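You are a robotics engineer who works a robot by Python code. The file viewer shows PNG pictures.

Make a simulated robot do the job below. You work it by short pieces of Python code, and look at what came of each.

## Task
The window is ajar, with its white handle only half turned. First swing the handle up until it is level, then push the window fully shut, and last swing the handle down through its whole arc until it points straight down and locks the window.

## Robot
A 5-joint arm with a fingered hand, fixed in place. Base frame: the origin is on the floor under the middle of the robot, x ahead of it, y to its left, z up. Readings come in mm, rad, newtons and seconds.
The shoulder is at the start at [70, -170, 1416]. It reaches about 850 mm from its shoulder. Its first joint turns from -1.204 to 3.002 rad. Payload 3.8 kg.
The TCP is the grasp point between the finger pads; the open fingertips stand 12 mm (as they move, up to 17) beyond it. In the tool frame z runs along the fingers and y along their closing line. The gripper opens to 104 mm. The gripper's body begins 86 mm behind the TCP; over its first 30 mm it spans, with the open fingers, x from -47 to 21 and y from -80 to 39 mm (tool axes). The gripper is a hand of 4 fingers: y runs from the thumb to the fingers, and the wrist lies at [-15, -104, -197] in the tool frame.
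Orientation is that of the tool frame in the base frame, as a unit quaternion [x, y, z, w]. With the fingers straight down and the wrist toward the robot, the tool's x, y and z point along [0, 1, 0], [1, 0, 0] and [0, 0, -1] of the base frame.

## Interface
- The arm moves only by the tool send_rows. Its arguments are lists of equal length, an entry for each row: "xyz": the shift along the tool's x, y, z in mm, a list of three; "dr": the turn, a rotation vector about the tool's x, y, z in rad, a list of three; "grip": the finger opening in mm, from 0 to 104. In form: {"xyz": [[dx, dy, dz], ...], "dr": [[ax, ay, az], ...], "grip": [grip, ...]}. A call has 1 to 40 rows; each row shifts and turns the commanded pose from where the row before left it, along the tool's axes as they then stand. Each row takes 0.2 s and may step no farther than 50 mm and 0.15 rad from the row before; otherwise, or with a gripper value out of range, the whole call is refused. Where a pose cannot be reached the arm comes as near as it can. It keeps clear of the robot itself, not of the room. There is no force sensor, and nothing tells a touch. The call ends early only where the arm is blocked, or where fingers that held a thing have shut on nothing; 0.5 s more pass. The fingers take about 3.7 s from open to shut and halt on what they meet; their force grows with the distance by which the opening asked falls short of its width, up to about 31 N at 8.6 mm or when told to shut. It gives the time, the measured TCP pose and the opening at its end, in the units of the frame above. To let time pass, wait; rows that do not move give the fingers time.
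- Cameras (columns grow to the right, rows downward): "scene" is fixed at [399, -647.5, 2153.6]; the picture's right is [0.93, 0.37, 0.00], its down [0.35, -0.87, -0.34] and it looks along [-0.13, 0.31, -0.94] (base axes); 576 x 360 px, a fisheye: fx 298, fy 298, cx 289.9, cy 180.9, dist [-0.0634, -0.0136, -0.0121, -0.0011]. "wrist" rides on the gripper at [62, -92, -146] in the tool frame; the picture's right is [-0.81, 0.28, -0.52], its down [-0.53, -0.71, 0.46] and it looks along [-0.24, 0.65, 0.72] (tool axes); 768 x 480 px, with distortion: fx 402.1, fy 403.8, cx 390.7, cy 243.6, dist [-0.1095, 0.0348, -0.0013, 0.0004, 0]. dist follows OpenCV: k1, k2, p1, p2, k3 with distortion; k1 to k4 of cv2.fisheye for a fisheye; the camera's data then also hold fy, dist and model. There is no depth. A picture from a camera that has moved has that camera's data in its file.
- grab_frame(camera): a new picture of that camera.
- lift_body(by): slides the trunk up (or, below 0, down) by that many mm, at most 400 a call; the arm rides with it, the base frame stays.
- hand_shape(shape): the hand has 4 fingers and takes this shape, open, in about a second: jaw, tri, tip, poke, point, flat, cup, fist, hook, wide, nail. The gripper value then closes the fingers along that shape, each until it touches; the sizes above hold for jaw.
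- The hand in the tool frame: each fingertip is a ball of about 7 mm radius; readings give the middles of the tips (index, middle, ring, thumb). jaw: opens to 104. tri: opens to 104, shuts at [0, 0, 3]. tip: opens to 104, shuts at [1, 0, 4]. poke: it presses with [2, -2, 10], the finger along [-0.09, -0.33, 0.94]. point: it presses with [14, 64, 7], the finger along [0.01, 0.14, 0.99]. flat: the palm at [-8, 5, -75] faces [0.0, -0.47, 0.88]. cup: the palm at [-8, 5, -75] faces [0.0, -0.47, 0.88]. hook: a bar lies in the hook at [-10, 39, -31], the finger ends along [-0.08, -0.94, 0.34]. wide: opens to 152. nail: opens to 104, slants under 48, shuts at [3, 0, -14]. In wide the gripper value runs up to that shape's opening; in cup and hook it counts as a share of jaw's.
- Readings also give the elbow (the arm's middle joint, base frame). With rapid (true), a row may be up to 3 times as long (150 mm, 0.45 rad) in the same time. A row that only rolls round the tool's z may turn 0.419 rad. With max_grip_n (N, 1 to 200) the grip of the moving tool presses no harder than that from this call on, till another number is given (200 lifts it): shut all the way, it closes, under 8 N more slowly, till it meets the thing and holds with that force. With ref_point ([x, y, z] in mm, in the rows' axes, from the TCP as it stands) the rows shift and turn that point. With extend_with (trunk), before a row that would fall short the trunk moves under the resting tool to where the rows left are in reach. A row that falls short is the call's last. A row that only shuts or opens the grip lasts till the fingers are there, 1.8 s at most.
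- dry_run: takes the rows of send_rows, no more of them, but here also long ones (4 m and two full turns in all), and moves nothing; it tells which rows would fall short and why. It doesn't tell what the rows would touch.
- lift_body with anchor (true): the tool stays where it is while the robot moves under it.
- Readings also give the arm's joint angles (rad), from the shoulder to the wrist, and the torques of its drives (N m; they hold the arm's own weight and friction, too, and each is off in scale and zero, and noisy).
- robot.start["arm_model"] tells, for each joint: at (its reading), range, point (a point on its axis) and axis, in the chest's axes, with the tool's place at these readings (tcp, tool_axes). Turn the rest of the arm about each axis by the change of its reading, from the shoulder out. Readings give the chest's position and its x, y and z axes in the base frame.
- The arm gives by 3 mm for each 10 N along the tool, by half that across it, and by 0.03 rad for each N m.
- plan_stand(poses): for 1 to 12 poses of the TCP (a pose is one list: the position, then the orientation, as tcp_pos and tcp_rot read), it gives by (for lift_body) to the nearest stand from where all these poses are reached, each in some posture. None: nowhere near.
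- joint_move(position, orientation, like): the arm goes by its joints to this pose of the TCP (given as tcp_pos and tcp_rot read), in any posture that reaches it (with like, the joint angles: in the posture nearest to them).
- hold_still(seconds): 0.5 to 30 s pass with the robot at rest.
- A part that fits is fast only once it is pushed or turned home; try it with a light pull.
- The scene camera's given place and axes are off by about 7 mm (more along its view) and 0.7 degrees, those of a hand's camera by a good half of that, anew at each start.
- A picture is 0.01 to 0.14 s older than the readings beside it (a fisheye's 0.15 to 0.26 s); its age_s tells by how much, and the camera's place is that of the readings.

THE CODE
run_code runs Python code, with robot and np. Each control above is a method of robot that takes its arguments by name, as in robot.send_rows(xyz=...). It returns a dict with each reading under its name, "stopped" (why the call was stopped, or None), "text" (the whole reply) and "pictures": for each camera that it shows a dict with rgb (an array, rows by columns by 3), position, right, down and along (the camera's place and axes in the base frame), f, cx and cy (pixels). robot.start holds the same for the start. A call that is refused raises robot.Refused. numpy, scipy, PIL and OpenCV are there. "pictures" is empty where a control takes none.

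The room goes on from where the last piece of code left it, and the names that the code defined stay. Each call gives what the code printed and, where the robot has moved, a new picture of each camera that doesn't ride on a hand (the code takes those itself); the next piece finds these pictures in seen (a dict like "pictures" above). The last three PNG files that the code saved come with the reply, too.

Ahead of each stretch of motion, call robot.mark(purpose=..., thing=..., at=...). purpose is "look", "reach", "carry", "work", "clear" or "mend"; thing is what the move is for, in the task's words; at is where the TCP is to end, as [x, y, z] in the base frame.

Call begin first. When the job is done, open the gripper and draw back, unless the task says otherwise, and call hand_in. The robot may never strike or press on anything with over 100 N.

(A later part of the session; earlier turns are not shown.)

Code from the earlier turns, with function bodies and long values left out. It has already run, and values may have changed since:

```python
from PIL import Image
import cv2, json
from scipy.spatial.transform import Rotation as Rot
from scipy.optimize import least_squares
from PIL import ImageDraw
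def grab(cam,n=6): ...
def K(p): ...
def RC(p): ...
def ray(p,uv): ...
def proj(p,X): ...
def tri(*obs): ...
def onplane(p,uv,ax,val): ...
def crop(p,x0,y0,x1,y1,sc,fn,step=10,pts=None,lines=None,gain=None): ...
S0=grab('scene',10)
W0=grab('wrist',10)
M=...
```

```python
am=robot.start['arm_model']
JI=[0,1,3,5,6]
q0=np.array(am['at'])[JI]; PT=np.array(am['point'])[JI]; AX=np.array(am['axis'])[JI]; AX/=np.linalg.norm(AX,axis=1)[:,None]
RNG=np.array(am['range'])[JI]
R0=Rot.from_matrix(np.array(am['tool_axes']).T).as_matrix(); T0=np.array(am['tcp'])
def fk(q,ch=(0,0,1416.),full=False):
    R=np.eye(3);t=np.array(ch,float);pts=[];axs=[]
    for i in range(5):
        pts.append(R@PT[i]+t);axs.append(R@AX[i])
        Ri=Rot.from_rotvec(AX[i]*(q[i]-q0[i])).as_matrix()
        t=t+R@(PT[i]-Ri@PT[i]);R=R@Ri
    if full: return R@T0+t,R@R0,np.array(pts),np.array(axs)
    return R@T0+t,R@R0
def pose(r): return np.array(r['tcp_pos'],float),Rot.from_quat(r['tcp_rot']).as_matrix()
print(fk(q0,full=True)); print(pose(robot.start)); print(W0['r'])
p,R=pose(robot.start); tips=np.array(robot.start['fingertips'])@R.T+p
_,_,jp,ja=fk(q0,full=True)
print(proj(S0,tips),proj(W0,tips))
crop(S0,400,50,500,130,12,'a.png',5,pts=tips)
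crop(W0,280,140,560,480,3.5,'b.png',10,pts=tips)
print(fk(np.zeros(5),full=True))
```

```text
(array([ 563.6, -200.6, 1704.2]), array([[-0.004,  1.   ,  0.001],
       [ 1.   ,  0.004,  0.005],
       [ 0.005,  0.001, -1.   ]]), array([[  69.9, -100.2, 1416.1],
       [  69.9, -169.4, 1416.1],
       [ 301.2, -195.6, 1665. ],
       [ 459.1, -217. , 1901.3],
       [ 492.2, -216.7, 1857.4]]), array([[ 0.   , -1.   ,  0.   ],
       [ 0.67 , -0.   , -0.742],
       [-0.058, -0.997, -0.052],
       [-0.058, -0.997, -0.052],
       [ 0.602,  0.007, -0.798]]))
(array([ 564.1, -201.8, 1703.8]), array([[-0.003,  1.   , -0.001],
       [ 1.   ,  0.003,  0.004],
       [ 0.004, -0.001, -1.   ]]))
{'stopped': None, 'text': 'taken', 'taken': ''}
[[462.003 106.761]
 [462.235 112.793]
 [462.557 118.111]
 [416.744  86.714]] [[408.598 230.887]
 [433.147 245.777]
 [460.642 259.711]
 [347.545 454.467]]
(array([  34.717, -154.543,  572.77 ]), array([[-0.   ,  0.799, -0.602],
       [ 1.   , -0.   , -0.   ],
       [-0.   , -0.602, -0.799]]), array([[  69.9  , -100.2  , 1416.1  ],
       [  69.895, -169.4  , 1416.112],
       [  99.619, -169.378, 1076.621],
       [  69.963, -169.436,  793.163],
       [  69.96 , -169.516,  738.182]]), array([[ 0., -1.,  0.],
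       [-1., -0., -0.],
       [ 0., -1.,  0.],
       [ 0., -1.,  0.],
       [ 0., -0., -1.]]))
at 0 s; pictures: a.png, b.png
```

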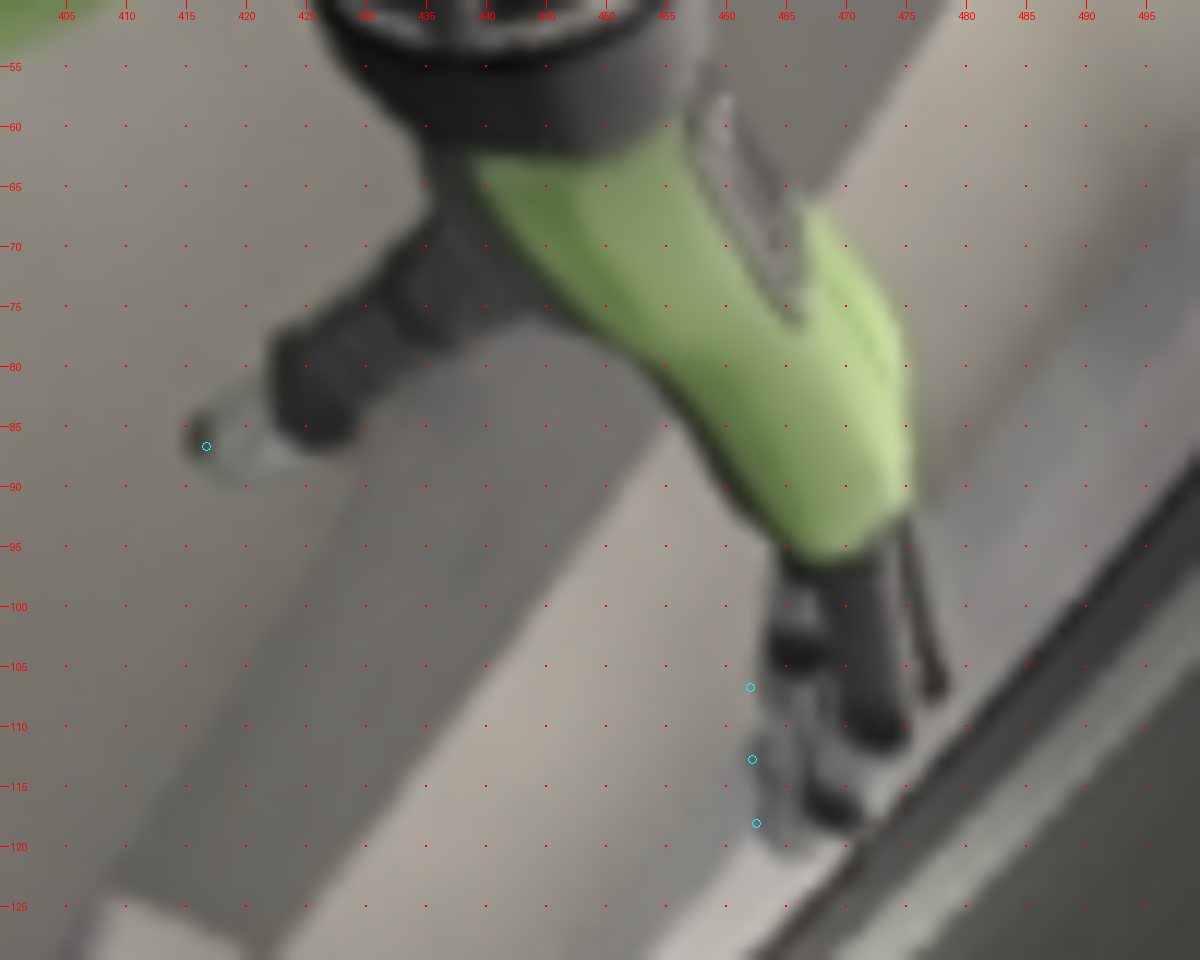

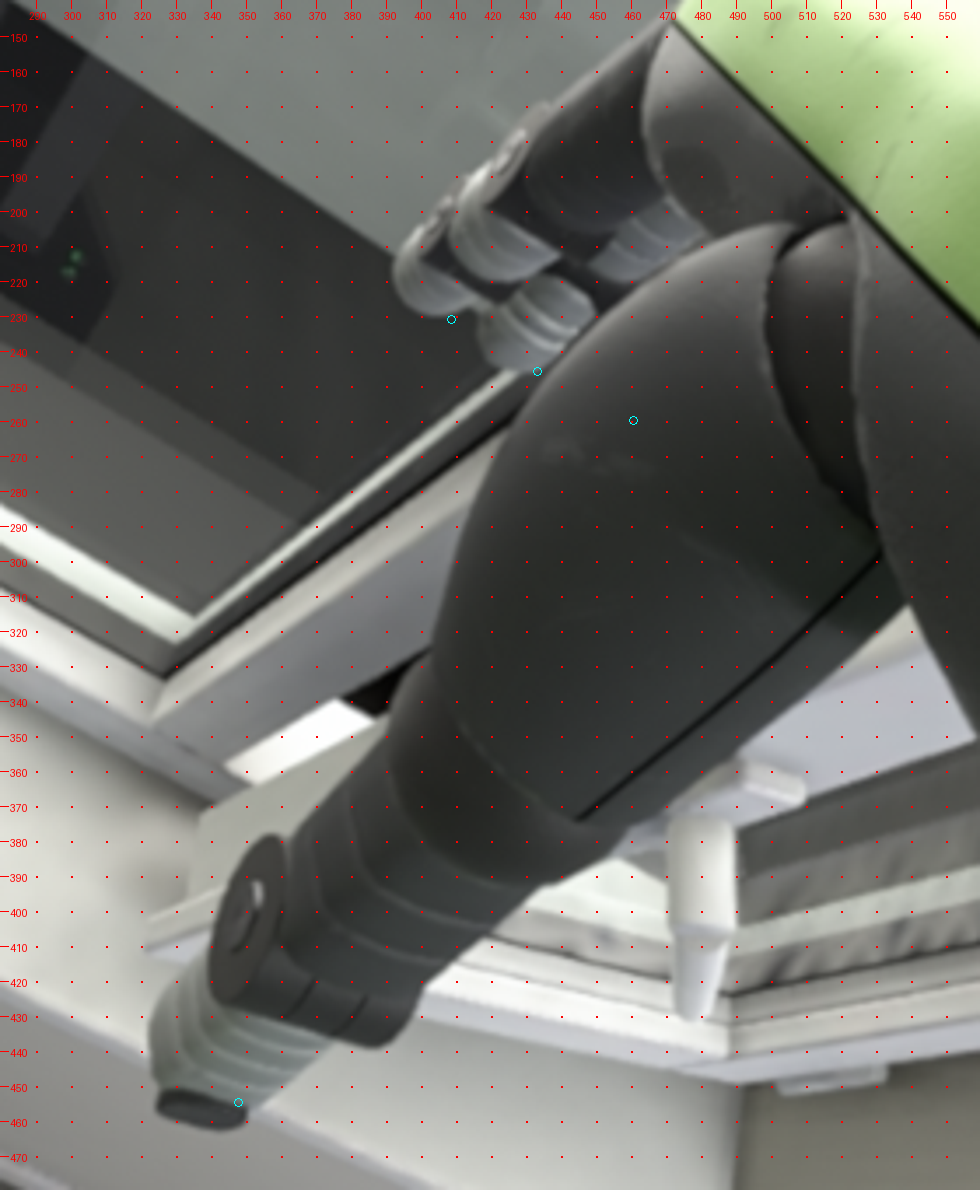

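```python
from scipy.ndimage import map_coordinates, gaussian_filter
def edgepts(p,a,b,n=25,w=2.5,sign=0):
    g=gaussian_filter(p['rgb'].astype(float).mean(2),0.6)
    o,d1=ray(p,a);_,d2=ray(p,b)
    ts=np.linspace(0,1,n);uv=proj(p,o+1000*(np.outer(1-ts,d1)+np.outer(ts,d2)))
    tg=np.gradient(uv,axis=0);tg/=np.linalg.norm(tg,axis=1)[:,None];nr=np.c_[-tg[:,1],tg[:,0]]
    ss=np.arange(-w,w+.01,.1);G=[]
    for u,m,t in zip(uv,nr,tg):
        pr=0
        for k in(-1,0,1):
            P=u+k*t+np.outer(ss,m)
            pr=pr+map_coordinates(g,(P+.5*m)[:,::-1].T,order=3,mode='nearest',prefilter=False)-map_coordinates(g,(P-.5*m)[:,::-1].T,order=3,mode='nearest',prefilter=False)
        G.append(pr)
    G=np.array(G)
    if sign==0: mg=G.mean(0); sign=np.sign(mg[np.argmax(abs(mg))])
    i=np.argmax(G*sign,1);ok=(i>0)&(i<len(ss)-1)
    return (uv+nr*ss[i][:,None])[ok]
def camrays(p,uvs): return np.array([np.linalg.solve(RC(p),ray(p,u)[1]) for u in uvs])
def fitn(c):
    for it in range(3):
        n=np.linalg.svd(c)[2][2];r=c@n;c=c[abs(r)<max(2.5*r.std(),3e-4)]
    return n,c,r.std()
L=[('S',(423,129),(498,24),'v'),('S',(447,207),(570,122),'v'),('S',(407,132),(336,344),'y'),('S',(370,178),(304,354),'y'),('S',(368,171),(283,139),'x'),('S',(220,122),(130,93),'x'),
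('S',(122,84),(74,3),'v'),('S',(420,246),(560,182),'v'),('S',(442.5,152),(432,212),'y'),('S',(403.5,254),(391.7,329),'s'),
('W',(71.5,266),(18,5),'v'),('W',(143.5,222),(172,5),'v'),('W',(150,232.5),(322,332),'y'),('W',(40,300),(315,440),'y'),('W',(165,214.5),(328,312),'y'),('W',(590,140),(762,22),'v'),('W',(50,367),(270,477),'y'),('W',(40,367),(3,408),'x'),('W',(425,408),(484,423),'s'),('W',(535,443.5),(635,428),'v')]
LL=[]
for c,a,b,t in L:
    p={'S':S0,'W':W0}[c];e=edgepts(p,a,b)
    if len(e)<6: print('skip',c,a,b,len(e));continue
    n,cr,sd=fitn(camrays(p,e));nw=RC(p)@n
    d={'v':[0,0,1],'y':[0,1,0],'x':[1,0,0],'s':[-.21,.977,0]}[t]
    print(c,a,b,t,len(cr),round(sd*p['f'],2),round(np.degrees(nw@d),2))
    if sd*p['f']<0.4: LL.append((c,cr,t))
```

```text
S (423, 129) (498, 24) v 12 0.09 -0.54
S (447, 207) (570, 122) v 25 0.16 0.96
S (407, 132) (336, 344) y 25 0.42 -0.22
S (370, 178) (304, 354) y 25 0.09 0.0
S (368, 171) (283, 139) x 25 0.89 -1.96
S (220, 122) (130, 93) x 21 0.07 0.1
S (122, 84) (74, 3) v 24 0.05 -0.91
S (420, 246) (560, 182) v 16 0.04 -0.89
S (442.5, 152) (432, 212) y 25 0.07 0.1
S (403.5, 254) (391.7, 329) s 25 0.15 0.37
W (71.5, 266) (18, 5) v 24 0.04 0.05
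W (143.5, 222) (172, 5) v 25 0.08 0.13
W (150, 232.5) (322, 332) y 25 0.04 0.36
W (40, 300) (315, 440) y 8 0.25 1.16
W (165, 214.5) (328, 312) y 25 0.05 -0.38
W (590, 140) (762, 22) v 8 0.68 -4.1
W (50, 367) (270, 477) y 14 0.05 0.33
W (40, 367) (3, 408) x 25 0.04 -0.24
W (425, 408) (484, 423) s 25 0.15 0.19
W (535, 443.5) (635, 428) v 25 0.06 0.06
at 0 s; pictures: none, as the robot has not moved
```

```python
def corr(p,x):
    q=dict(p);R=RC(p);U,_,V=np.linalg.svd(R);R=U@V
    q['position']=p['position']+R@x[:3];R=R@Rot.from_rotvec(x[3:6]).as_matrix();q['right'],q['down'],q['along']=R.T;return q
M.update({'neck front':((423.5,220.5),(480,405)),'neck base':((435,221.5),(480,376)),'tip':((409.5,256),(477,428)),'sash free':((391,236),(320.5,411)),'rose top':((442.5,219),(500,367))})
names=[k for k in M if not k.startswith('hinge')]
X0=np.array([tri((S0,M[k][0]),(W0,M[k][1]))[0] for k in names])
tips0=tips.copy()
def res(x):
    S=corr(S0,x[:6]);W=corr(W0,x[6:12]);yaw,phi=x[12:14];X=x[14:].reshape(-1,3)
    r=[x[:3]/[5,5,8],x[3:6]/.009,x[6:9]/[3,3,5],x[9:12]/.005]
    for c,cr,t in LL:
        p={'S':S,'W':W}[c];n=RC(p)@np.linalg.svd(cr)[2][2];span=np.arccos(cr[0]@cr[-1])
        d={'v':[0,0,1],'y':[-np.sin(yaw),np.cos(yaw),0],'x':[np.cos(yaw),np.sin(yaw),0],'s':[-np.sin(phi),np.cos(phi),0]}[t]
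        r.append([n@d/(0.001+0.0006/span)])
    r.append((proj(S,X)-[M[k][0] for k in names]).ravel()/.8);r.append((proj(W,X)-[M[k][1] for k in names]).ravel()/1)
    r.append([X[names.index('floor corner'),2]/3])
    r.append((proj(W,tips0[[0,1,3]])-[(405,218),(429,233),(342,441)]).ravel()/4)
    r.append((proj(S,tips0[[2,3]])-[(466,117.5),(419,86)]).ravel()/1.5)
    return np.concatenate(r)
sol=least_squares(res,np.r_[np.zeros(12),0,.2,X0.ravel()],loss='cauchy',f_scale=1.5,x_scale='jac')
x=sol.x;xs=x[:6];xw=x[6:12];print(x[:3],np.degrees(x[3:6]),x[6:9],np.degrees(x[9:14]));print(res(x))
P0=dict(zip(names,x[14:].reshape(-1,3)))
for k in P0:print(k,P0[k])
S=corr(S0,xs);W=corr(W0,xw)
for k in['hinge top','hinge bot']:print(k,tri((S,M[k][0]),(W,M[k][1])))
```

```text
[-2.134 -7.294 -0.777] [-1.021 -0.255 -0.048] [2.004 6.335 1.47 ] [ 0.029 -0.069  0.095  0.326 12.269]
[-0.427 -1.459 -0.097 -1.979 -0.495 -0.092  0.668  2.112  0.294  0.101 -0.24   0.331  0.028  0.748  0.472 -0.017 -0.209  0.467 -0.491  0.01  -0.121  0.234
 -0.024  7.126 -0.143 -0.17   0.192  0.016  0.006  0.372  0.081 -0.149 -0.02  -1.135 -0.1    1.247  0.018  0.378 -0.009 -0.172  0.316 -0.31  -0.098 -0.61
 -0.187  1.153  0.107  0.659  0.056 -1.506 -0.173  0.255  0.071 -0.283 -0.019 -0.07   0.125  0.029 -0.056  0.144 -0.288 -0.139  0.323 -0.064  0.157 -0.118
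 -0.135  0.08  -0.206  0.144 -0.376 -0.137  0.367 -0.102  0.277  0.166 -0.443 -0.062  0.133  0.048 -0.132  0.029  0.118  0.313  0.325  0.369  0.068 -0.164
 -0.801 -0.17   0.177 -0.379]
sill corner [ 644.93   145.241 1073.882]
sill wall [ 696.95   138.662 1089.635]
reveal [ 698.812  115.295 1091.508]
frame corner [ 780.869  113.45  1089.714]
glass corner [ 818.754   68.458 1122.923]
floor corner [685.485 333.71    0.086]
sash gasket hinge corner [ 792.575 -711.437 1178.062]
sash inner corner [ 758.394 -720.332 1174.064]
neck front [ 644.831 -412.74  1513.908]
neck base [ 674.97  -405.195 1515.777]
tip [ 662.572 -487.418 1422.43 ]
sash free [ 683.319 -374.399 1116.164]
rose top [ 677.799 -404.676 1547.212]
hinge top (array([ 764.733, -782.125, 1237.532]), [1.1, 1.1])
hinge bot (array([ 769.388, -791.182, 1145.368]), [0.2, 0.2])
at 0 s; pictures: none, as the robot has not moved
```

```python
G=dict(hinge=np.array([769.4,-791.2]),t=396.3,n=-39.,z=1514.,phi=np.radians(12.27),th=np.radians(50),phic=np.radians(.3))
def hframe(phi,th,G=G):
    n=np.array([np.cos(phi),np.sin(phi),0]);t=np.array([-np.sin(phi),np.cos(phi),0]);z=np.array([0,0,1.])
    H=np.r_[G['hinge'],G['z']]+G['t']*t+G['n']*n
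    ex=np.cos(th)*t+np.sin(th)*z;ey=np.cross(n,ex)
    return H,np.array([ex,ey,n]).T
def ik(P,Rw,ch,qi,off=np.zeros(3),wt=(1,1,1)):
    def f(q):
        p,R=fk(q,ch);return np.r_[(p+R@off-P)*1.,Rot.from_matrix(Rw.T@R).as_rotvec()*np.array(wt)]
    s=least_squares(f,np.clip(qi,RNG[:,0]+1e-3,RNG[:,1]-1e-3),bounds=(RNG[:,0],RNG[:,1]),xtol=1e-12,ftol=1e-12,gtol=1e-12,max_nfev=400);return s.x,f(s.x)[:3]
def ik2(P,Rw,ch,qi,off=np.zeros(3),wt=(1,1,1)):
    q,_=ik(P,Rw,ch,qi,off,np.array(wt)*100);return ik(P,Rw,ch,q,off,np.array(wt)*5)
for cz in [1250,1330,1416,1480]:
    print('chest',cz)
    for ph,th in [(12.27,50),(12.27,25),(12.27,0),(0.3,0),(.3,30),(.3,60),(.3,90)]:
        H,Rh=hframe(np.radians(ph),np.radians(th));P=H-80*Rh[:,0]
        q,e=ik2(P,Rh@Rot.from_rotvec(np.radians([5,-10,0])).as_matrix(),(0,0,cz),np.array([.8,.4,1.5,0,0]),np.array([0,0,-12.]),(1,1,3))
        p,R,jp,_=fk(q,(0,0,cz),True)
        print(ph,th,q,np.round(e,1),np.round(np.degrees(Rot.from_matrix(Rh.T@R).as_rotvec()),1),np.round(jp[2]),np.round(jp[3]))
```

```text
chest 1250
12.27 50 [ 1.071  0.672  1.611 -0.87   1.223] [ 0.  0. -0.] [ -5.9 -12.8  -0.8] [ 317. -381. 1149.] [ 466. -392. 1392.]
12.27 25 [ 1.071  0.714  1.453 -0.423  0.913] [-0.  0. -0.] [ -9.1 -16.6  -0.9] [ 309. -392. 1153.] [ 484. -433. 1375.]
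12.27 0 [ 1.148  0.685  1.288 -0.078  0.457] [-0.  0. -0.] [-11.2 -29.3  -0.5] [ 322. -384. 1169.] [ 506. -452. 1376.]
0.3 0 [ 1.34   0.513  1.09  -0.248  0.141] [ 0.  0. -0.] [  0.6 -24.2   0.2] [ 365. -336. 1211.] [ 552. -413. 1411.]
0.3 30 [ 1.271  0.529  1.228 -0.559  0.718] [ 0.  0. -0.] [  4.3 -10.6  -0. ] [ 359. -341. 1192.] [ 536. -403. 1406.]
0.3 60 [ 1.272  0.485  1.33  -0.945  1.178] [-0. -0. -0.] [11.1 -7.6  0.4] [ 366. -328. 1190.] [ 526. -373. 1421.]
0.3 90 [ 1.342  0.403  1.35  -1.287  1.59 ] [-0. -0. -0.] [13.6 -9.4  0.7] [ 381. -303. 1208.] [ 524. -338. 1452.]
chest 1330
12.27 50 [ 0.812  0.774  1.682 -0.724  1.438] [ 0.  0. -0.] [ -2.8 -10.2  -0.6] [ 267. -407. 1185.] [ 462. -405. 1392.]
12.27 25 [ 0.838  0.813  1.508 -0.306  1.112] [-0.  0. -0.] [ -4.2 -12.8  -0.7] [ 263. -416. 1196.] [ 475. -450. 1384.]
12.27 0 [0.927 0.781 1.344 0.034 0.66 ] [-0.  0. -0.] [ -7.8 -22.3  -0.6] [ 281. -408. 1209.] [ 495. -474. 1385.]
0.3 0 [ 1.116  0.577  1.191 -0.133  0.304] [-0.  0. -0.] [ -0.  -19.9  -0. ] [ 339. -355. 1232.] [ 549. -427. 1410.]
0.3 30 [ 1.053  0.585  1.331 -0.486  0.853] [-0. -0.  0.] [ 6.3 -9.2  0.1] [ 331. -357. 1216.] [ 533. -410. 1409.]
0.3 60 [ 1.054  0.529  1.444 -0.882  1.286] [-0. -0.  0.] [11.8 -8.2  0.5] [ 339. -341. 1211.] [ 525. -374. 1425.]
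0.3 90 [ 1.122  0.435  1.488 -1.238  1.676] [-0. -0. -0.] [ 12.6 -10.2   0.7] [ 360. -312. 1223.] [ 525. -335. 1455.]
chest 1416
12.27 50 [ 0.583  0.852  1.689 -0.572  1.594] [-0.  0. -0.] [ 3.1 -9.8 -0.2] [ 218. -425. 1246.] [ 454. -422. 1405.]
12.27 25 [ 0.629  0.886  1.516 -0.19   1.25 ] [-0.  0. -0.] [  2.9 -10.5  -0.2] [ 220. -432. 1260.] [ 465. -467. 1402.]
12.27 0 [0.724 0.854 1.357 0.143 0.808] [-0.  0. -0.] [ -1.7 -16.3  -0.3] [ 240. -425. 1269.] [ 481. -493. 1404.]
0.3 0 [ 0.921  0.627  1.219 -0.004  0.443] [-0.  0. -0.] [  1.9 -15.   -0.1] [ 307. -369. 1273.] [ 542. -442. 1416.]
0.3 30 [ 0.857  0.628  1.365 -0.377  0.97 ] [ 0. -0.  0.] [ 9.8 -7.6  0.3] [ 297. -369. 1259.] [ 528. -420. 1418.]
0.3 60 [ 0.85   0.565  1.489 -0.77   1.388] [-0. -0.  0.] [14.  -8.7  0.7] [ 305. -351. 1249.] [ 523. -379. 1430.]
0.3 90 [ 0.908  0.462  1.56  -1.128  1.765] [-0. -0.  0.] [ 12.8 -11.    0.7] [ 328. -321. 1253.] [ 525. -335. 1458.]
chest 1480
12.27 50 [ 0.452  0.872  1.658 -0.461  1.646] [ 0. -0.  0.] [  7.8 -10.4   0.3] [ 192. -429. 1297.] [ 450. -433. 1418.]
12.27 25 [ 0.507  0.902  1.483 -0.089  1.297] [ 0. -0.  0.] [ 8.  -9.3  0.2] [ 198. -436. 1310.] [ 459. -478. 1417.]
12.27 0 [0.605 0.872 1.323 0.244 0.863] [-0.  0. -0.] [  2.5 -12.7  -0.1] [ 218. -429. 1317.] [ 474. -505. 1418.]
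0.3 0 [0.806 0.644 1.193 0.106 0.51 ] [-0.  0. -0.] [  3.9 -11.7  -0. ] [ 286. -373. 1314.] [ 538. -453. 1422.]
0.3 30 [ 0.738  0.642  1.342 -0.273  1.029] [ 0. -0.  0.] [12.7 -6.4  0.5] [ 275. -373. 1299.] [ 524. -428. 1425.]
0.3 60 [ 0.724  0.577  1.475 -0.661  1.443] [-0. -0.  0.] [16.3 -9.1  0.9] [ 281. -355. 1287.] [ 521. -385. 1436.]
0.3 90 [ 0.769  0.474  1.564 -1.016  1.82 ] [-0. -0.  0.] [ 13.8 -11.8   0.8] [ 301. -324. 1284.] [ 524. -339. 1460.]
at 0 s; pictures: none, as the robot has not moved
```

```python
for cz in [1416,1480]:
  for rx,ry in [(6,-12),(8,-14),(8,-17),(10,-15)]:
    out=[]
    for ph,th in [(12.27,50),(12.27,25),(12.27,0),(0.3,0),(.3,30),(.3,60),(.3,90)]:
        H,Rh=hframe(np.radians(ph),np.radians(th));P=H-80*Rh[:,0]
        q,e=ik2(P,Rh@Rot.from_rotvec(np.radians([rx,ry,0])).as_matrix(),(0,0,cz),np.array([.8,.4,1.5,0,0]),np.array([0,0,-12.]),(.7,1,1.5))
        p,R=fk(q,(0,0,cz));out.append(np.round(np.degrees(Rot.from_matrix(Rh.T@R).as_rotvec())).astype(int).tolist())
    print(cz,rx,ry,out)
p,R=pose(robot.start)
camT=R.T@(W['position']-p);camR=R.T@RC(W);print(camT,camR)
def simcam(p,R):
    c=dict(W);c['position']=p+R@camT;c['right'],c['down'],c['along']=(R@camR).T;return c
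H,Rh=hframe(G['phi'],G['th'])
for back in [120,80,50,20,0]:
    P=H-80*Rh[:,0]-back*Rh[:,2]
    q,e=ik2(P,Rh@Rot.from_rotvec(np.radians([6,-13,0])).as_matrix(),(0,0,1416),np.array([.8,.4,1.5,0,0]),np.array([0,0,-12.]))
    p,R=fk(q);print(back,q,p,np.round(proj(simcam(p,R),[H,H-60*Rh[:,0],H-120*Rh[:,0]])).tolist())
    if back==80: qpre=q
for s_ in np.linspace(0,1,11):
    q=q0+(qpre-q0)*s_;p,R,jp,_=fk(q,full=True);print(round(s_,1),np.round(p),np.round(p+R@[0,74,10]),np.round(jp[2]),np.round(jp[3]))
```

```text
1416 6 -12 [[3, -12, 0], [3, -12, 0], [-2, -16, 0], [2, -15, 0], [11, -11, 0], [14, -11, 1], [13, -12, 1]]
1416 8 -14 [[3, -14, -1], [4, -14, 0], [0, -18, 0], [5, -17, 0], [13, -13, 0], [15, -13, 1], [12, -14, 1]]
1416 8 -17 [[3, -17, -1], [5, -17, 0], [1, -20, 0], [7, -18, 0], [14, -15, 0], [15, -16, 1], [12, -17, 1]]
1416 10 -15 [[3, -15, -1], [4, -16, -1], [1, -19, 0], [6, -18, 0], [13, -14, 0], [15, -14, 1], [12, -15, 0]]
1480 6 -12 [[8, -12, 0], [9, -12, 0], [3, -13, 0], [5, -13, 0], [14, -10, 0], [16, -11, 1], [14, -13, 1]]
1480 8 -14 [[7, -14, 0], [9, -14, 0], [5, -15, 0], [8, -14, 0], [16, -12, 0], [17, -13, 1], [13, -14, 1]]
1480 8 -17 [[7, -17, 0], [10, -17, 0], [7, -17, 0], [10, -16, 0], [17, -14, 1], [17, -16, 1], [13, -17, 1]]
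1480 10 -15 [[7, -15, 0], [9, -15, 0], [6, -17, 0], [9, -15, 0], [16, -13, 0], [17, -14, 1], [13, -15, 0]]
[  58.019  -94.83  -143.781] [[-0.811 -0.533 -0.241]
 [ 0.274 -0.711  0.648]
 [-0.517  0.459  0.723]]
120 [ 0.094  1.572  2.127 -1.209  2.39 ] [ 552.014 -489.604 1448.834] [[95.0, 253.0], [195.0, 318.0], [269.0, 365.0]]
80 [ 0.163  1.459  1.96  -0.784  2.258] [ 591.201 -478.327 1449.036] [[175.0, 226.0], [271.0, 295.0], [347.0, 348.0]]
50 [ 0.375  1.141  1.851 -0.65   1.895] [ 620.708 -471.456 1449.991] [[206.0, 216.0], [307.0, 294.0], [390.0, 355.0]]
20 [ 0.523  0.936  1.768 -0.647  1.658] [ 650.127 -465.368 1450.294] [[230.0, 192.0], [341.0, 283.0], [428.0, 353.0]]
0 [ 0.6    0.838  1.707 -0.642  1.543] [ 669.688 -461.238 1450.314] [[251.0, 170.0], [370.0, 272.0], [459.0, 348.0]]
0.0 [ 564. -201. 1704.] [ 638. -200. 1694.] [ 301. -196. 1665.] [ 459. -217. 1901.]
0.1 [ 632. -281. 1646.] [ 703. -302. 1639.] [ 343. -242. 1607.] [ 509. -298. 1832.]
0.2 [ 674. -372. 1581.] [ 735. -414. 1575.] [ 365. -287. 1540.] [ 533. -370. 1755.]
0.3 [ 686. -466. 1520.] [ 732. -526. 1516.] [ 365. -330. 1473.] [ 534. -430. 1679.]
0.4 [ 671. -555. 1474.] [ 699. -624. 1474.] [ 346. -369. 1412.] [ 517. -475. 1614.]
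0.5 [ 639. -624. 1452.] [ 651. -698. 1460.] [ 310. -405. 1364.] [ 488. -504. 1564.]
0.6 [ 605. -665. 1454.] [ 605. -738. 1471.] [ 264. -437. 1332.] [ 456. -515. 1527.]
0.7 [ 582. -670. 1470.] [ 579. -740. 1497.] [ 213. -463. 1320.] [ 427. -511. 1502.]
0.8 [ 576. -637. 1486.] [ 577. -703. 1521.] [ 166. -484. 1326.] [ 405. -493. 1482.]
0.9 [ 584. -570. 1482.] [ 596. -631. 1523.] [ 128. -498. 1349.] [ 388. -464. 1461.]
1.0 [ 591. -478. 1449.] [ 621. -534. 1489.] [ 105. -507. 1384.] [ 374. -427. 1437.]
at 0 s; pictures: none, as the robot has not moved
```

```python
def rows_from(poses,p,R,grips):
    xyz=[];dr=[]
    for P,Q in poses:
        xyz.append((R.T@(P-p)).tolist());dr.append(Rot.from_matrix(R.T@Q).as_rotvec().tolist());p,R=P,Q
    g=list(map(float,grips)) if np.ndim(grips) else [float(grips)]*len(xyz)
    return dict(xyz=xyz,dr=dr,grip=g)
def rowstat(rw): print(len(rw['xyz']),'rows; max step',np.linalg.norm(rw['xyz'],axis=1).max().round(1),'max turn',np.linalg.norm(rw['dr'],axis=1).max().round(3))
H,Rh=hframe(G['phi'],G['th'])
Ppre=H-80*Rh[:,0]-75*Rh[:,2]
Rw=Rh@Rot.from_rotvec(np.radians([5,-14,0])).as_matrix()
def f(q):
    p,R=fk(q);return np.r_[p-Ppre,Rot.from_matrix(Rw.T@R).as_rotvec()*[10,10,20],(q[1]-.9)*8]
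qpre=least_squares(f,[.5,.9,1.9,-.8,1.6]).x;p,R=fk(qpre);print(qpre,p,np.degrees(Rot.from_matrix(Rh.T@R).as_rotvec()),proj(simcam(p,R),[H,H-60*Rh[:,0],H-120*Rh[:,0]]))
N=22;u=np.arange(N+1)/N;sm=0.35*u+0.65*(3*u**2-2*u**3)
pa=fk(q0)[0];c1=pa+[-10,-90,-90];c2=Ppre-70*Rh[:,2]+[0,40,30]
bez=np.array([(1-s)**3*pa+3*s*(1-s)**2*c1+3*s*s*(1-s)*c2+s**3*Ppre for s in sm])
from scipy.spatial.transform import Slerp
sl=Slerp([0,1],Rot.from_matrix([fk(q0)[1],R]))(sm).as_matrix()
def f(x):
    Q=np.vstack([q0,x.reshape(-1,5),qpre]);r=[]
    for i in range(1,N):
        p,R=fk(Q[i]);r+=[(p-bez[i])*.02,Rot.from_matrix(sl[i].T@R).as_rotvec()*1.]
    r.append(np.diff(Q,2,axis=0).ravel()*12);r.append((np.diff(Q,axis=0)/np.sqrt(np.diff(sm)*N)[:,None]).ravel()*2);return np.concatenate(r)
Qi=np.clip(q0+np.outer(sm[1:-1],qpre-q0),RNG[:,0]+.03,RNG[:,1]-.03)
so=least_squares(f,Qi.ravel(),bounds=(np.tile(RNG[:,0]+.015,N-1),np.tile(RNG[:,1]-.015,N-1)))
Q=np.vstack([so.x.reshape(-1,5),qpre])
box=np.array([[x,y,z] for x in(-47,24) for y in(-68,74) for z in(-129,11)])
for q in Q:
    p,R=fk(q);print(q,np.round(p),'max x',(p+box@R.T)[:,0].max().round(),'front of lever',(-(p+box@R.T-H)@Rh[:,2]).min().round())
p,R=pose(robot.start)
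poses1=[fk(q) for q in Q]
rw1=rows_from(poses1,p,R,np.r_[[104]*10,np.linspace(100,64,10),64,64]);rowstat(rw1)
print(robot.dry_run(**rw1)['text'])
```

```text
[ 0.394  1.172  2.033 -1.078  1.798] [ 584.862 -478.355 1452.748] [ -0.302 -26.815   0.755] [[162.961 218.156]
 [251.617 299.153]
 [319.078 358.594]]
[ 2.189  0.087  0.594 -1.992 -0.077] [ 587. -209. 1710.] max x 662.0 front of lever -63.0
[ 2.069  0.1    0.84  -1.992 -0.071] [ 599. -218. 1710.] max x 675.0 front of lever -73.0
[ 1.947  0.12   1.087 -1.992 -0.058] [ 604. -229. 1704.] max x 678.0 front of lever -73.0
[ 1.826  0.147  1.322 -1.992 -0.033] [ 602. -242. 1692.] max x 674.0 front of lever -66.0
[ 1.711  0.183  1.536 -1.992  0.005] [ 594. -256. 1675.] max x 664.0 front of lever -52.0
[ 1.604  0.226  1.718 -1.992  0.056] [ 583. -272. 1655.] max x 650.0 front of lever -34.0
[ 1.507  0.278  1.866 -1.992  0.121] [ 571. -288. 1633.] max x 636.0 front of lever -16.0
[ 1.418  0.336  1.978 -1.99   0.199] [ 560. -305. 1611.] max x 623.0 front of lever 1.0
[ 1.335  0.399  2.059 -1.977  0.288] [ 553. -324. 1591.] max x 613.0 front of lever 16.0
[ 1.254  0.466  2.114 -1.951  0.388] [ 548. -343. 1572.] max x 606.0 front of lever 29.0
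[ 1.172  0.534  2.149 -1.912  0.496] [ 545. -362. 1554.] max x 601.0 front of lever 40.0
[ 1.089  0.603  2.169 -1.863  0.611] [ 545. -381. 1538.] max x 597.0 front of lever 48.0
[ 1.005  0.672  2.178 -1.804  0.731] [ 546. -400. 1522.] max x 594.0 front of lever 56.0
[ 0.922  0.738  2.177 -1.737  0.854] [ 548. -416. 1508.] max x 593.0 front of lever 61.0
[ 0.84   0.802  2.17  -1.664  0.98 ] [ 552. -431. 1496.] max x 593.0 front of lever 64.0
[ 0.761  0.863  2.157 -1.585  1.106] [ 556. -444. 1485.] max x 595.0 front of lever 66.0
[ 0.686  0.92   2.14  -1.502  1.23 ] [ 561. -454. 1476.] max x 597.0 front of lever 67.0
[ 0.617  0.974  2.121 -1.417  1.351] [ 566. -463. 1468.] max x 600.0 front of lever 66.0
[ 0.554  1.026  2.1   -1.331  1.469] [ 571. -469. 1462.] max x 603.0 front of lever 62.0
[ 0.496  1.076  2.078 -1.245  1.582] [ 576. -474. 1458.] max x 607.0 front of lever 59.0
[ 0.443  1.124  2.056 -1.161  1.691] [ 581. -477. 1455.] max x 611.0 front of lever 56.0
[ 0.394  1.172  2.033 -1.078  1.798] [ 585. -478. 1453.] max x 614.0 front of lever 54.0
22 rows; max step 29.8 max turn 0.147
every row is in reach
fingertips at the last pose, as now bent (base frame): [[599.0, -518.0, 1493.0], [595.0, -529.0, 1481.0], [586.0, -540.0, 1471.0], [578.0, -433.0, 1415.0]]
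at 0 s; pictures: scene
```

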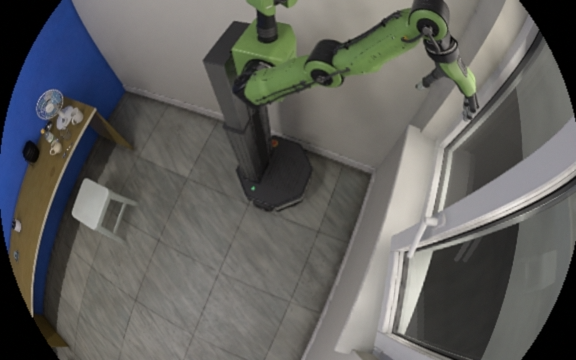

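```python
Ppre=H-80*Rh[:,0]-70*Rw[:,2]
def f(q):
    p,R=fk(q);return np.r_[p-Ppre,Rot.from_matrix(Rw.T@R).as_rotvec()*[10,10,20],(q[1]-.9)*8]
qpre=least_squares(f,[.5,.9,1.9,-.8,1.6]).x;p,R=fk(qpre);print(qpre,p,np.degrees(Rot.from_matrix(Rh.T@R).as_rotvec()))
N=23;u=np.arange(N+1)/N;sm=0.35*u+0.65*(3*u**2-2*u**3)
c1=pa+[-10,-90,-90];c2=Ppre-50*Rh[:,2]+[0,40,30]
bez=np.array([(1-s)**3*pa+3*s*(1-s)**2*c1+3*s*s*(1-s)*c2+s**3*Ppre for s in sm])
sl=Slerp([0,1],Rot.from_matrix([fk(q0)[1],R]))(sm).as_matrix()
def f(x):
    Q=np.vstack([q0,x.reshape(-1,5),qpre]);r=[]
    for i in range(1,N):
        p,R=fk(Q[i]);r+=[(p-bez[i])*.025,Rot.from_matrix(sl[i].T@R).as_rotvec()*1.]
    r.append(np.diff(Q,2,axis=0).ravel()*12);r.append((np.diff(Q,axis=0)/np.sqrt(np.diff(sm)*N)[:,None]).ravel()*2);return np.concatenate(r)
Qi=np.clip(q0+np.outer(sm[1:-1],qpre-q0),RNG[:,0]+.03,RNG[:,1]-.03)
so=least_squares(f,Qi.ravel(),bounds=(np.tile(RNG[:,0]+.015,N-1),np.tile(RNG[:,1]-.015,N-1)))
Q=np.vstack([so.x.reshape(-1,5),qpre]);poses1=[fk(q) for q in Q]
cl=[]
for p,R in poses1:
    B=p+box@R.T;cl.append(np.linalg.norm(B[:,:2]-[683,-374],axis=1).min())
print('sash edge clearance',min(cl),[np.round(p[0]) for p,R in poses1])
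p,R=pose(robot.start)
rw1=rows_from(poses1,p,R,np.r_[[104]*11,np.linspace(100,64,10),64,64]);rowstat(rw1)
d=robot.dry_run(**rw1)['text'];print(d)
LOG=[]
def go(rw,**k):
    r=robot.send_rows(**rw,**k);LOG.append(r);print(r['stopped']);print(r['text']);return r
if d.startswith('every row') and min(cl)>55 and np.linalg.norm(rw1['dr'],axis=1).max()<.15:
    robot.mark(purpose='reach',thing='white window handle',at=Ppre.tolist())
    r1=go(rw1)
    W1=grab('wrist',8);S1=grab('scene',8)
    crop(corr(W1,xw),0,0,768,480,2,'w.png',20,pts=[H,H-60*Rh[:,0],H-120*Rh[:,0]])
```

```text
[ 0.441  1.137  2.02  -1.035  1.776] [ 590.68  -470.705 1469.579] [ -0.548 -23.363   0.36 ]
sash edge clearance 72.51059585807725 [np.float64(587.0), np.float64(599.0), np.float64(603.0), np.float64(598.0), np.float64(589.0), np.float64(578.0), np.float64(568.0), np.float64(560.0), np.float64(556.0), np.float64(554.0), np.float64(554.0), np.float64(555.0), np.float64(557.0), np.float64(559.0), np.float64(562.0), np.float64(566.0), np.float64(569.0), np.float64(573.0), np.float64(577.0), np.float64(581.0), np.float64(585.0), np.float64(588.0), np.float64(591.0)]
23 rows; max step 26.5 max turn 0.157
every row is in reach
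fingertips at the last pose, as now bent (base frame): [[605.0, -509.0, 1510.0], [601.0, -521.0, 1498.0], [593.0, -532.0, 1488.0], [584.0, -425.0, 1431.0]]
at 0 s; pictures: scene
```

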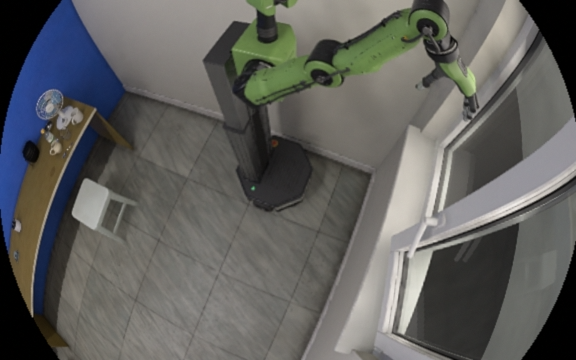

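```python
from scipy.interpolate import PchipInterpolator
Qf=PchipInterpolator(u,np.vstack([q0,Q]))(np.arange(1,26)/25);poses1=[fk(q) for q in Qf]
p,R=pose(robot.start)
rw1=rows_from(poses1,p,R,np.r_[[104]*13,np.linspace(100,64,10),64,64]);rowstat(rw1)
robot.mark(purpose='reach',thing='white window handle',at=Ppre.tolist())
r1=go(rw1)
W1=grab('wrist',8);S1=grab('scene',8)
crop(corr(W1,xw),0,0,768,480,2,'w.png',20,pts=[H,H-60*Rh[:,0],H-120*Rh[:,0]])
```

```text
25 rows; max step 24.3 max turn 0.146
None
time_s: 5.8
tcp_pos: [592.0, -469.7, 1469.4]
tcp_rot: [0.761, 0.265, 0.546, 0.229]
opening: 62.7
shape: jaw
fingertips: [[6.3, 39.7, 4.6], [-11.4, 39.5, 3.5], [-26.8, 39.5, 0.9], [0.3, -40.3, 2.2]]
joint angles: [0.447, 1.129, 0.0, 2.023, 0.0, -1.04, 1.768]
joint torques: [9.28, 11.52, -0.27, 1.74, 0.03, 0.55, 0.0]
elbow: [156.4, -478.1, 1296.6]
joints allow a turn about the tool's z of: [0.0, 0.0]
trunk travel left (down, up): [-868.0, 72.0]
chest position: [-0.8, 0.7, 1416.5]
chest axes: [[1.0, 0.0, 0.0], [0.0, 1.0, 0.0002], [0.0, -0.0002, 1.0]]
at 6 s; pictures: scene, w.png
```

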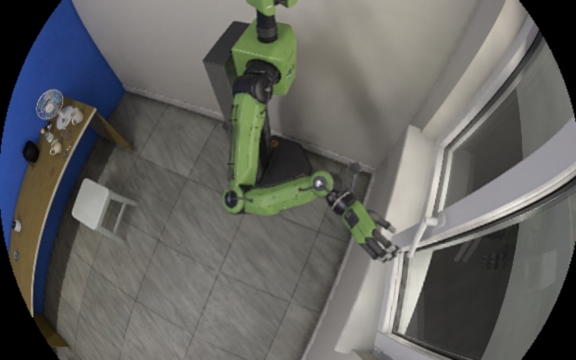

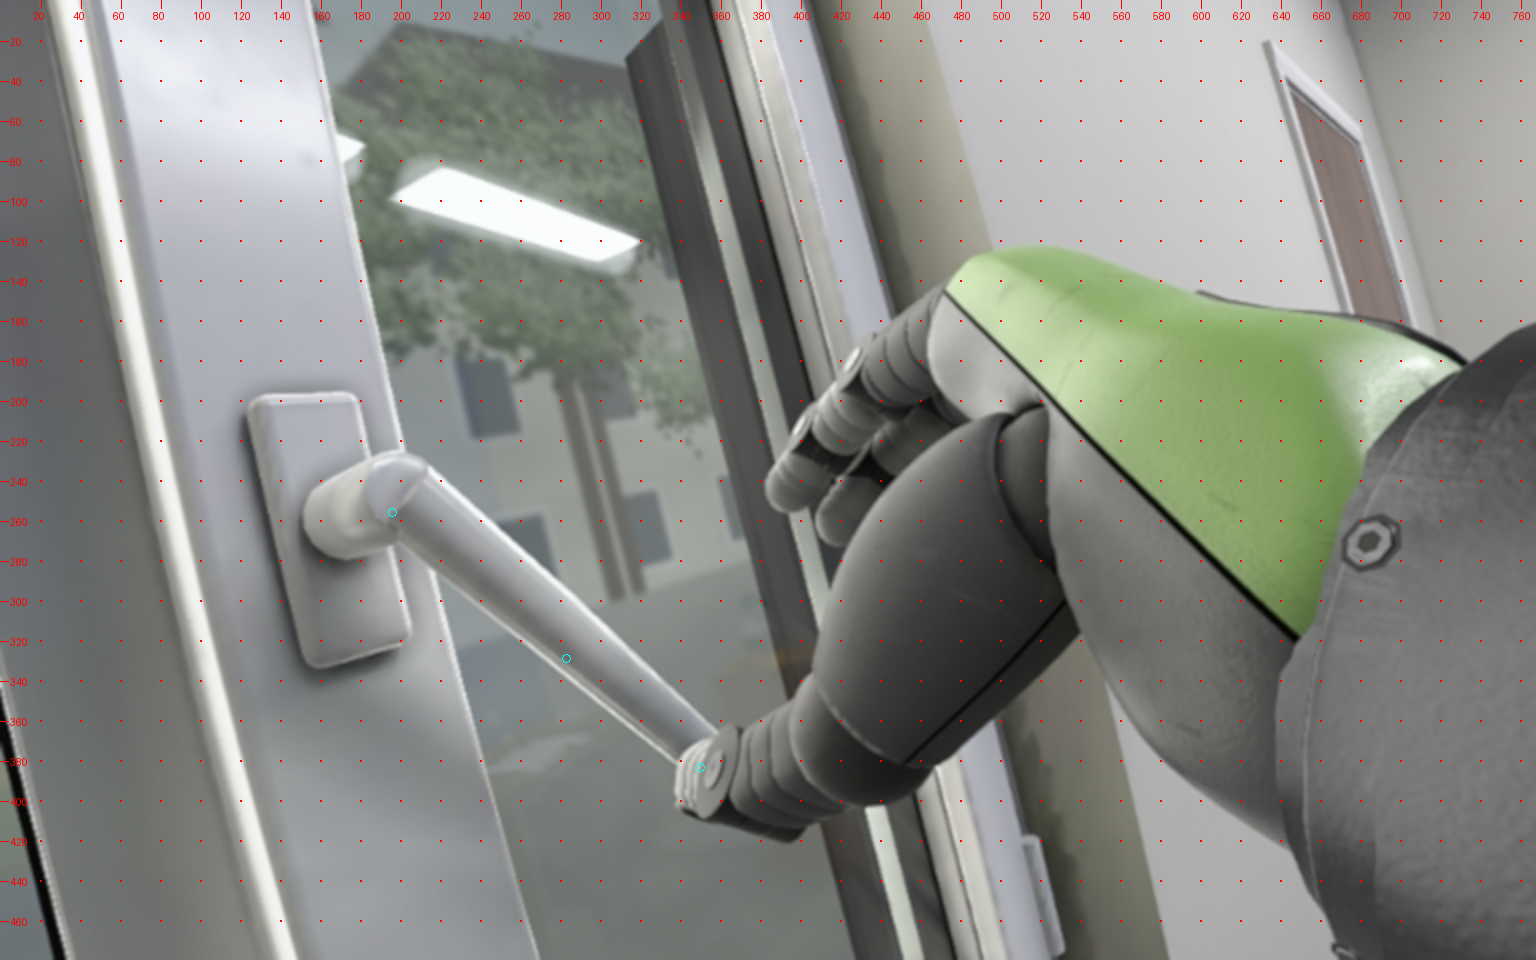

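```python
p1,R1=pose(r1);tips1=np.array(r1['fingertips'])@R1.T+p1
crop(corr(W1,xw),105,180,265,345,7,'a.png',10)
crop(corr(W1,xw),310,190,550,480,4,'b.png',10,pts=tips1)
crop(corr(S1,xs),340,195,450,275,12,'c.png',5,pts=tips1)
print(R1.T@(W1['position']-p1),R.T@(W0['position']-p))
print(np.degrees(Rot.from_matrix((R1.T@RC(W1)).T@(R.T@RC(W0))).as_rotvec()))
q1=np.array(r1['joint angles'])[JI];pf,Rf=fk(q1,r1['chest position']);print(pf-p1,np.degrees(Rot.from_matrix(Rf.T@R1).as_rotvec()))
```

```text
[  62.809  -91.858 -147.673] [  63.383  -91.83  -146.703]
[ 0.15   0.025 -0.041]
[-1.927  1.266  1.023] [ 0.031 -0.022  0.047]
at 6 s; pictures: a.png, b.png, c.png
```

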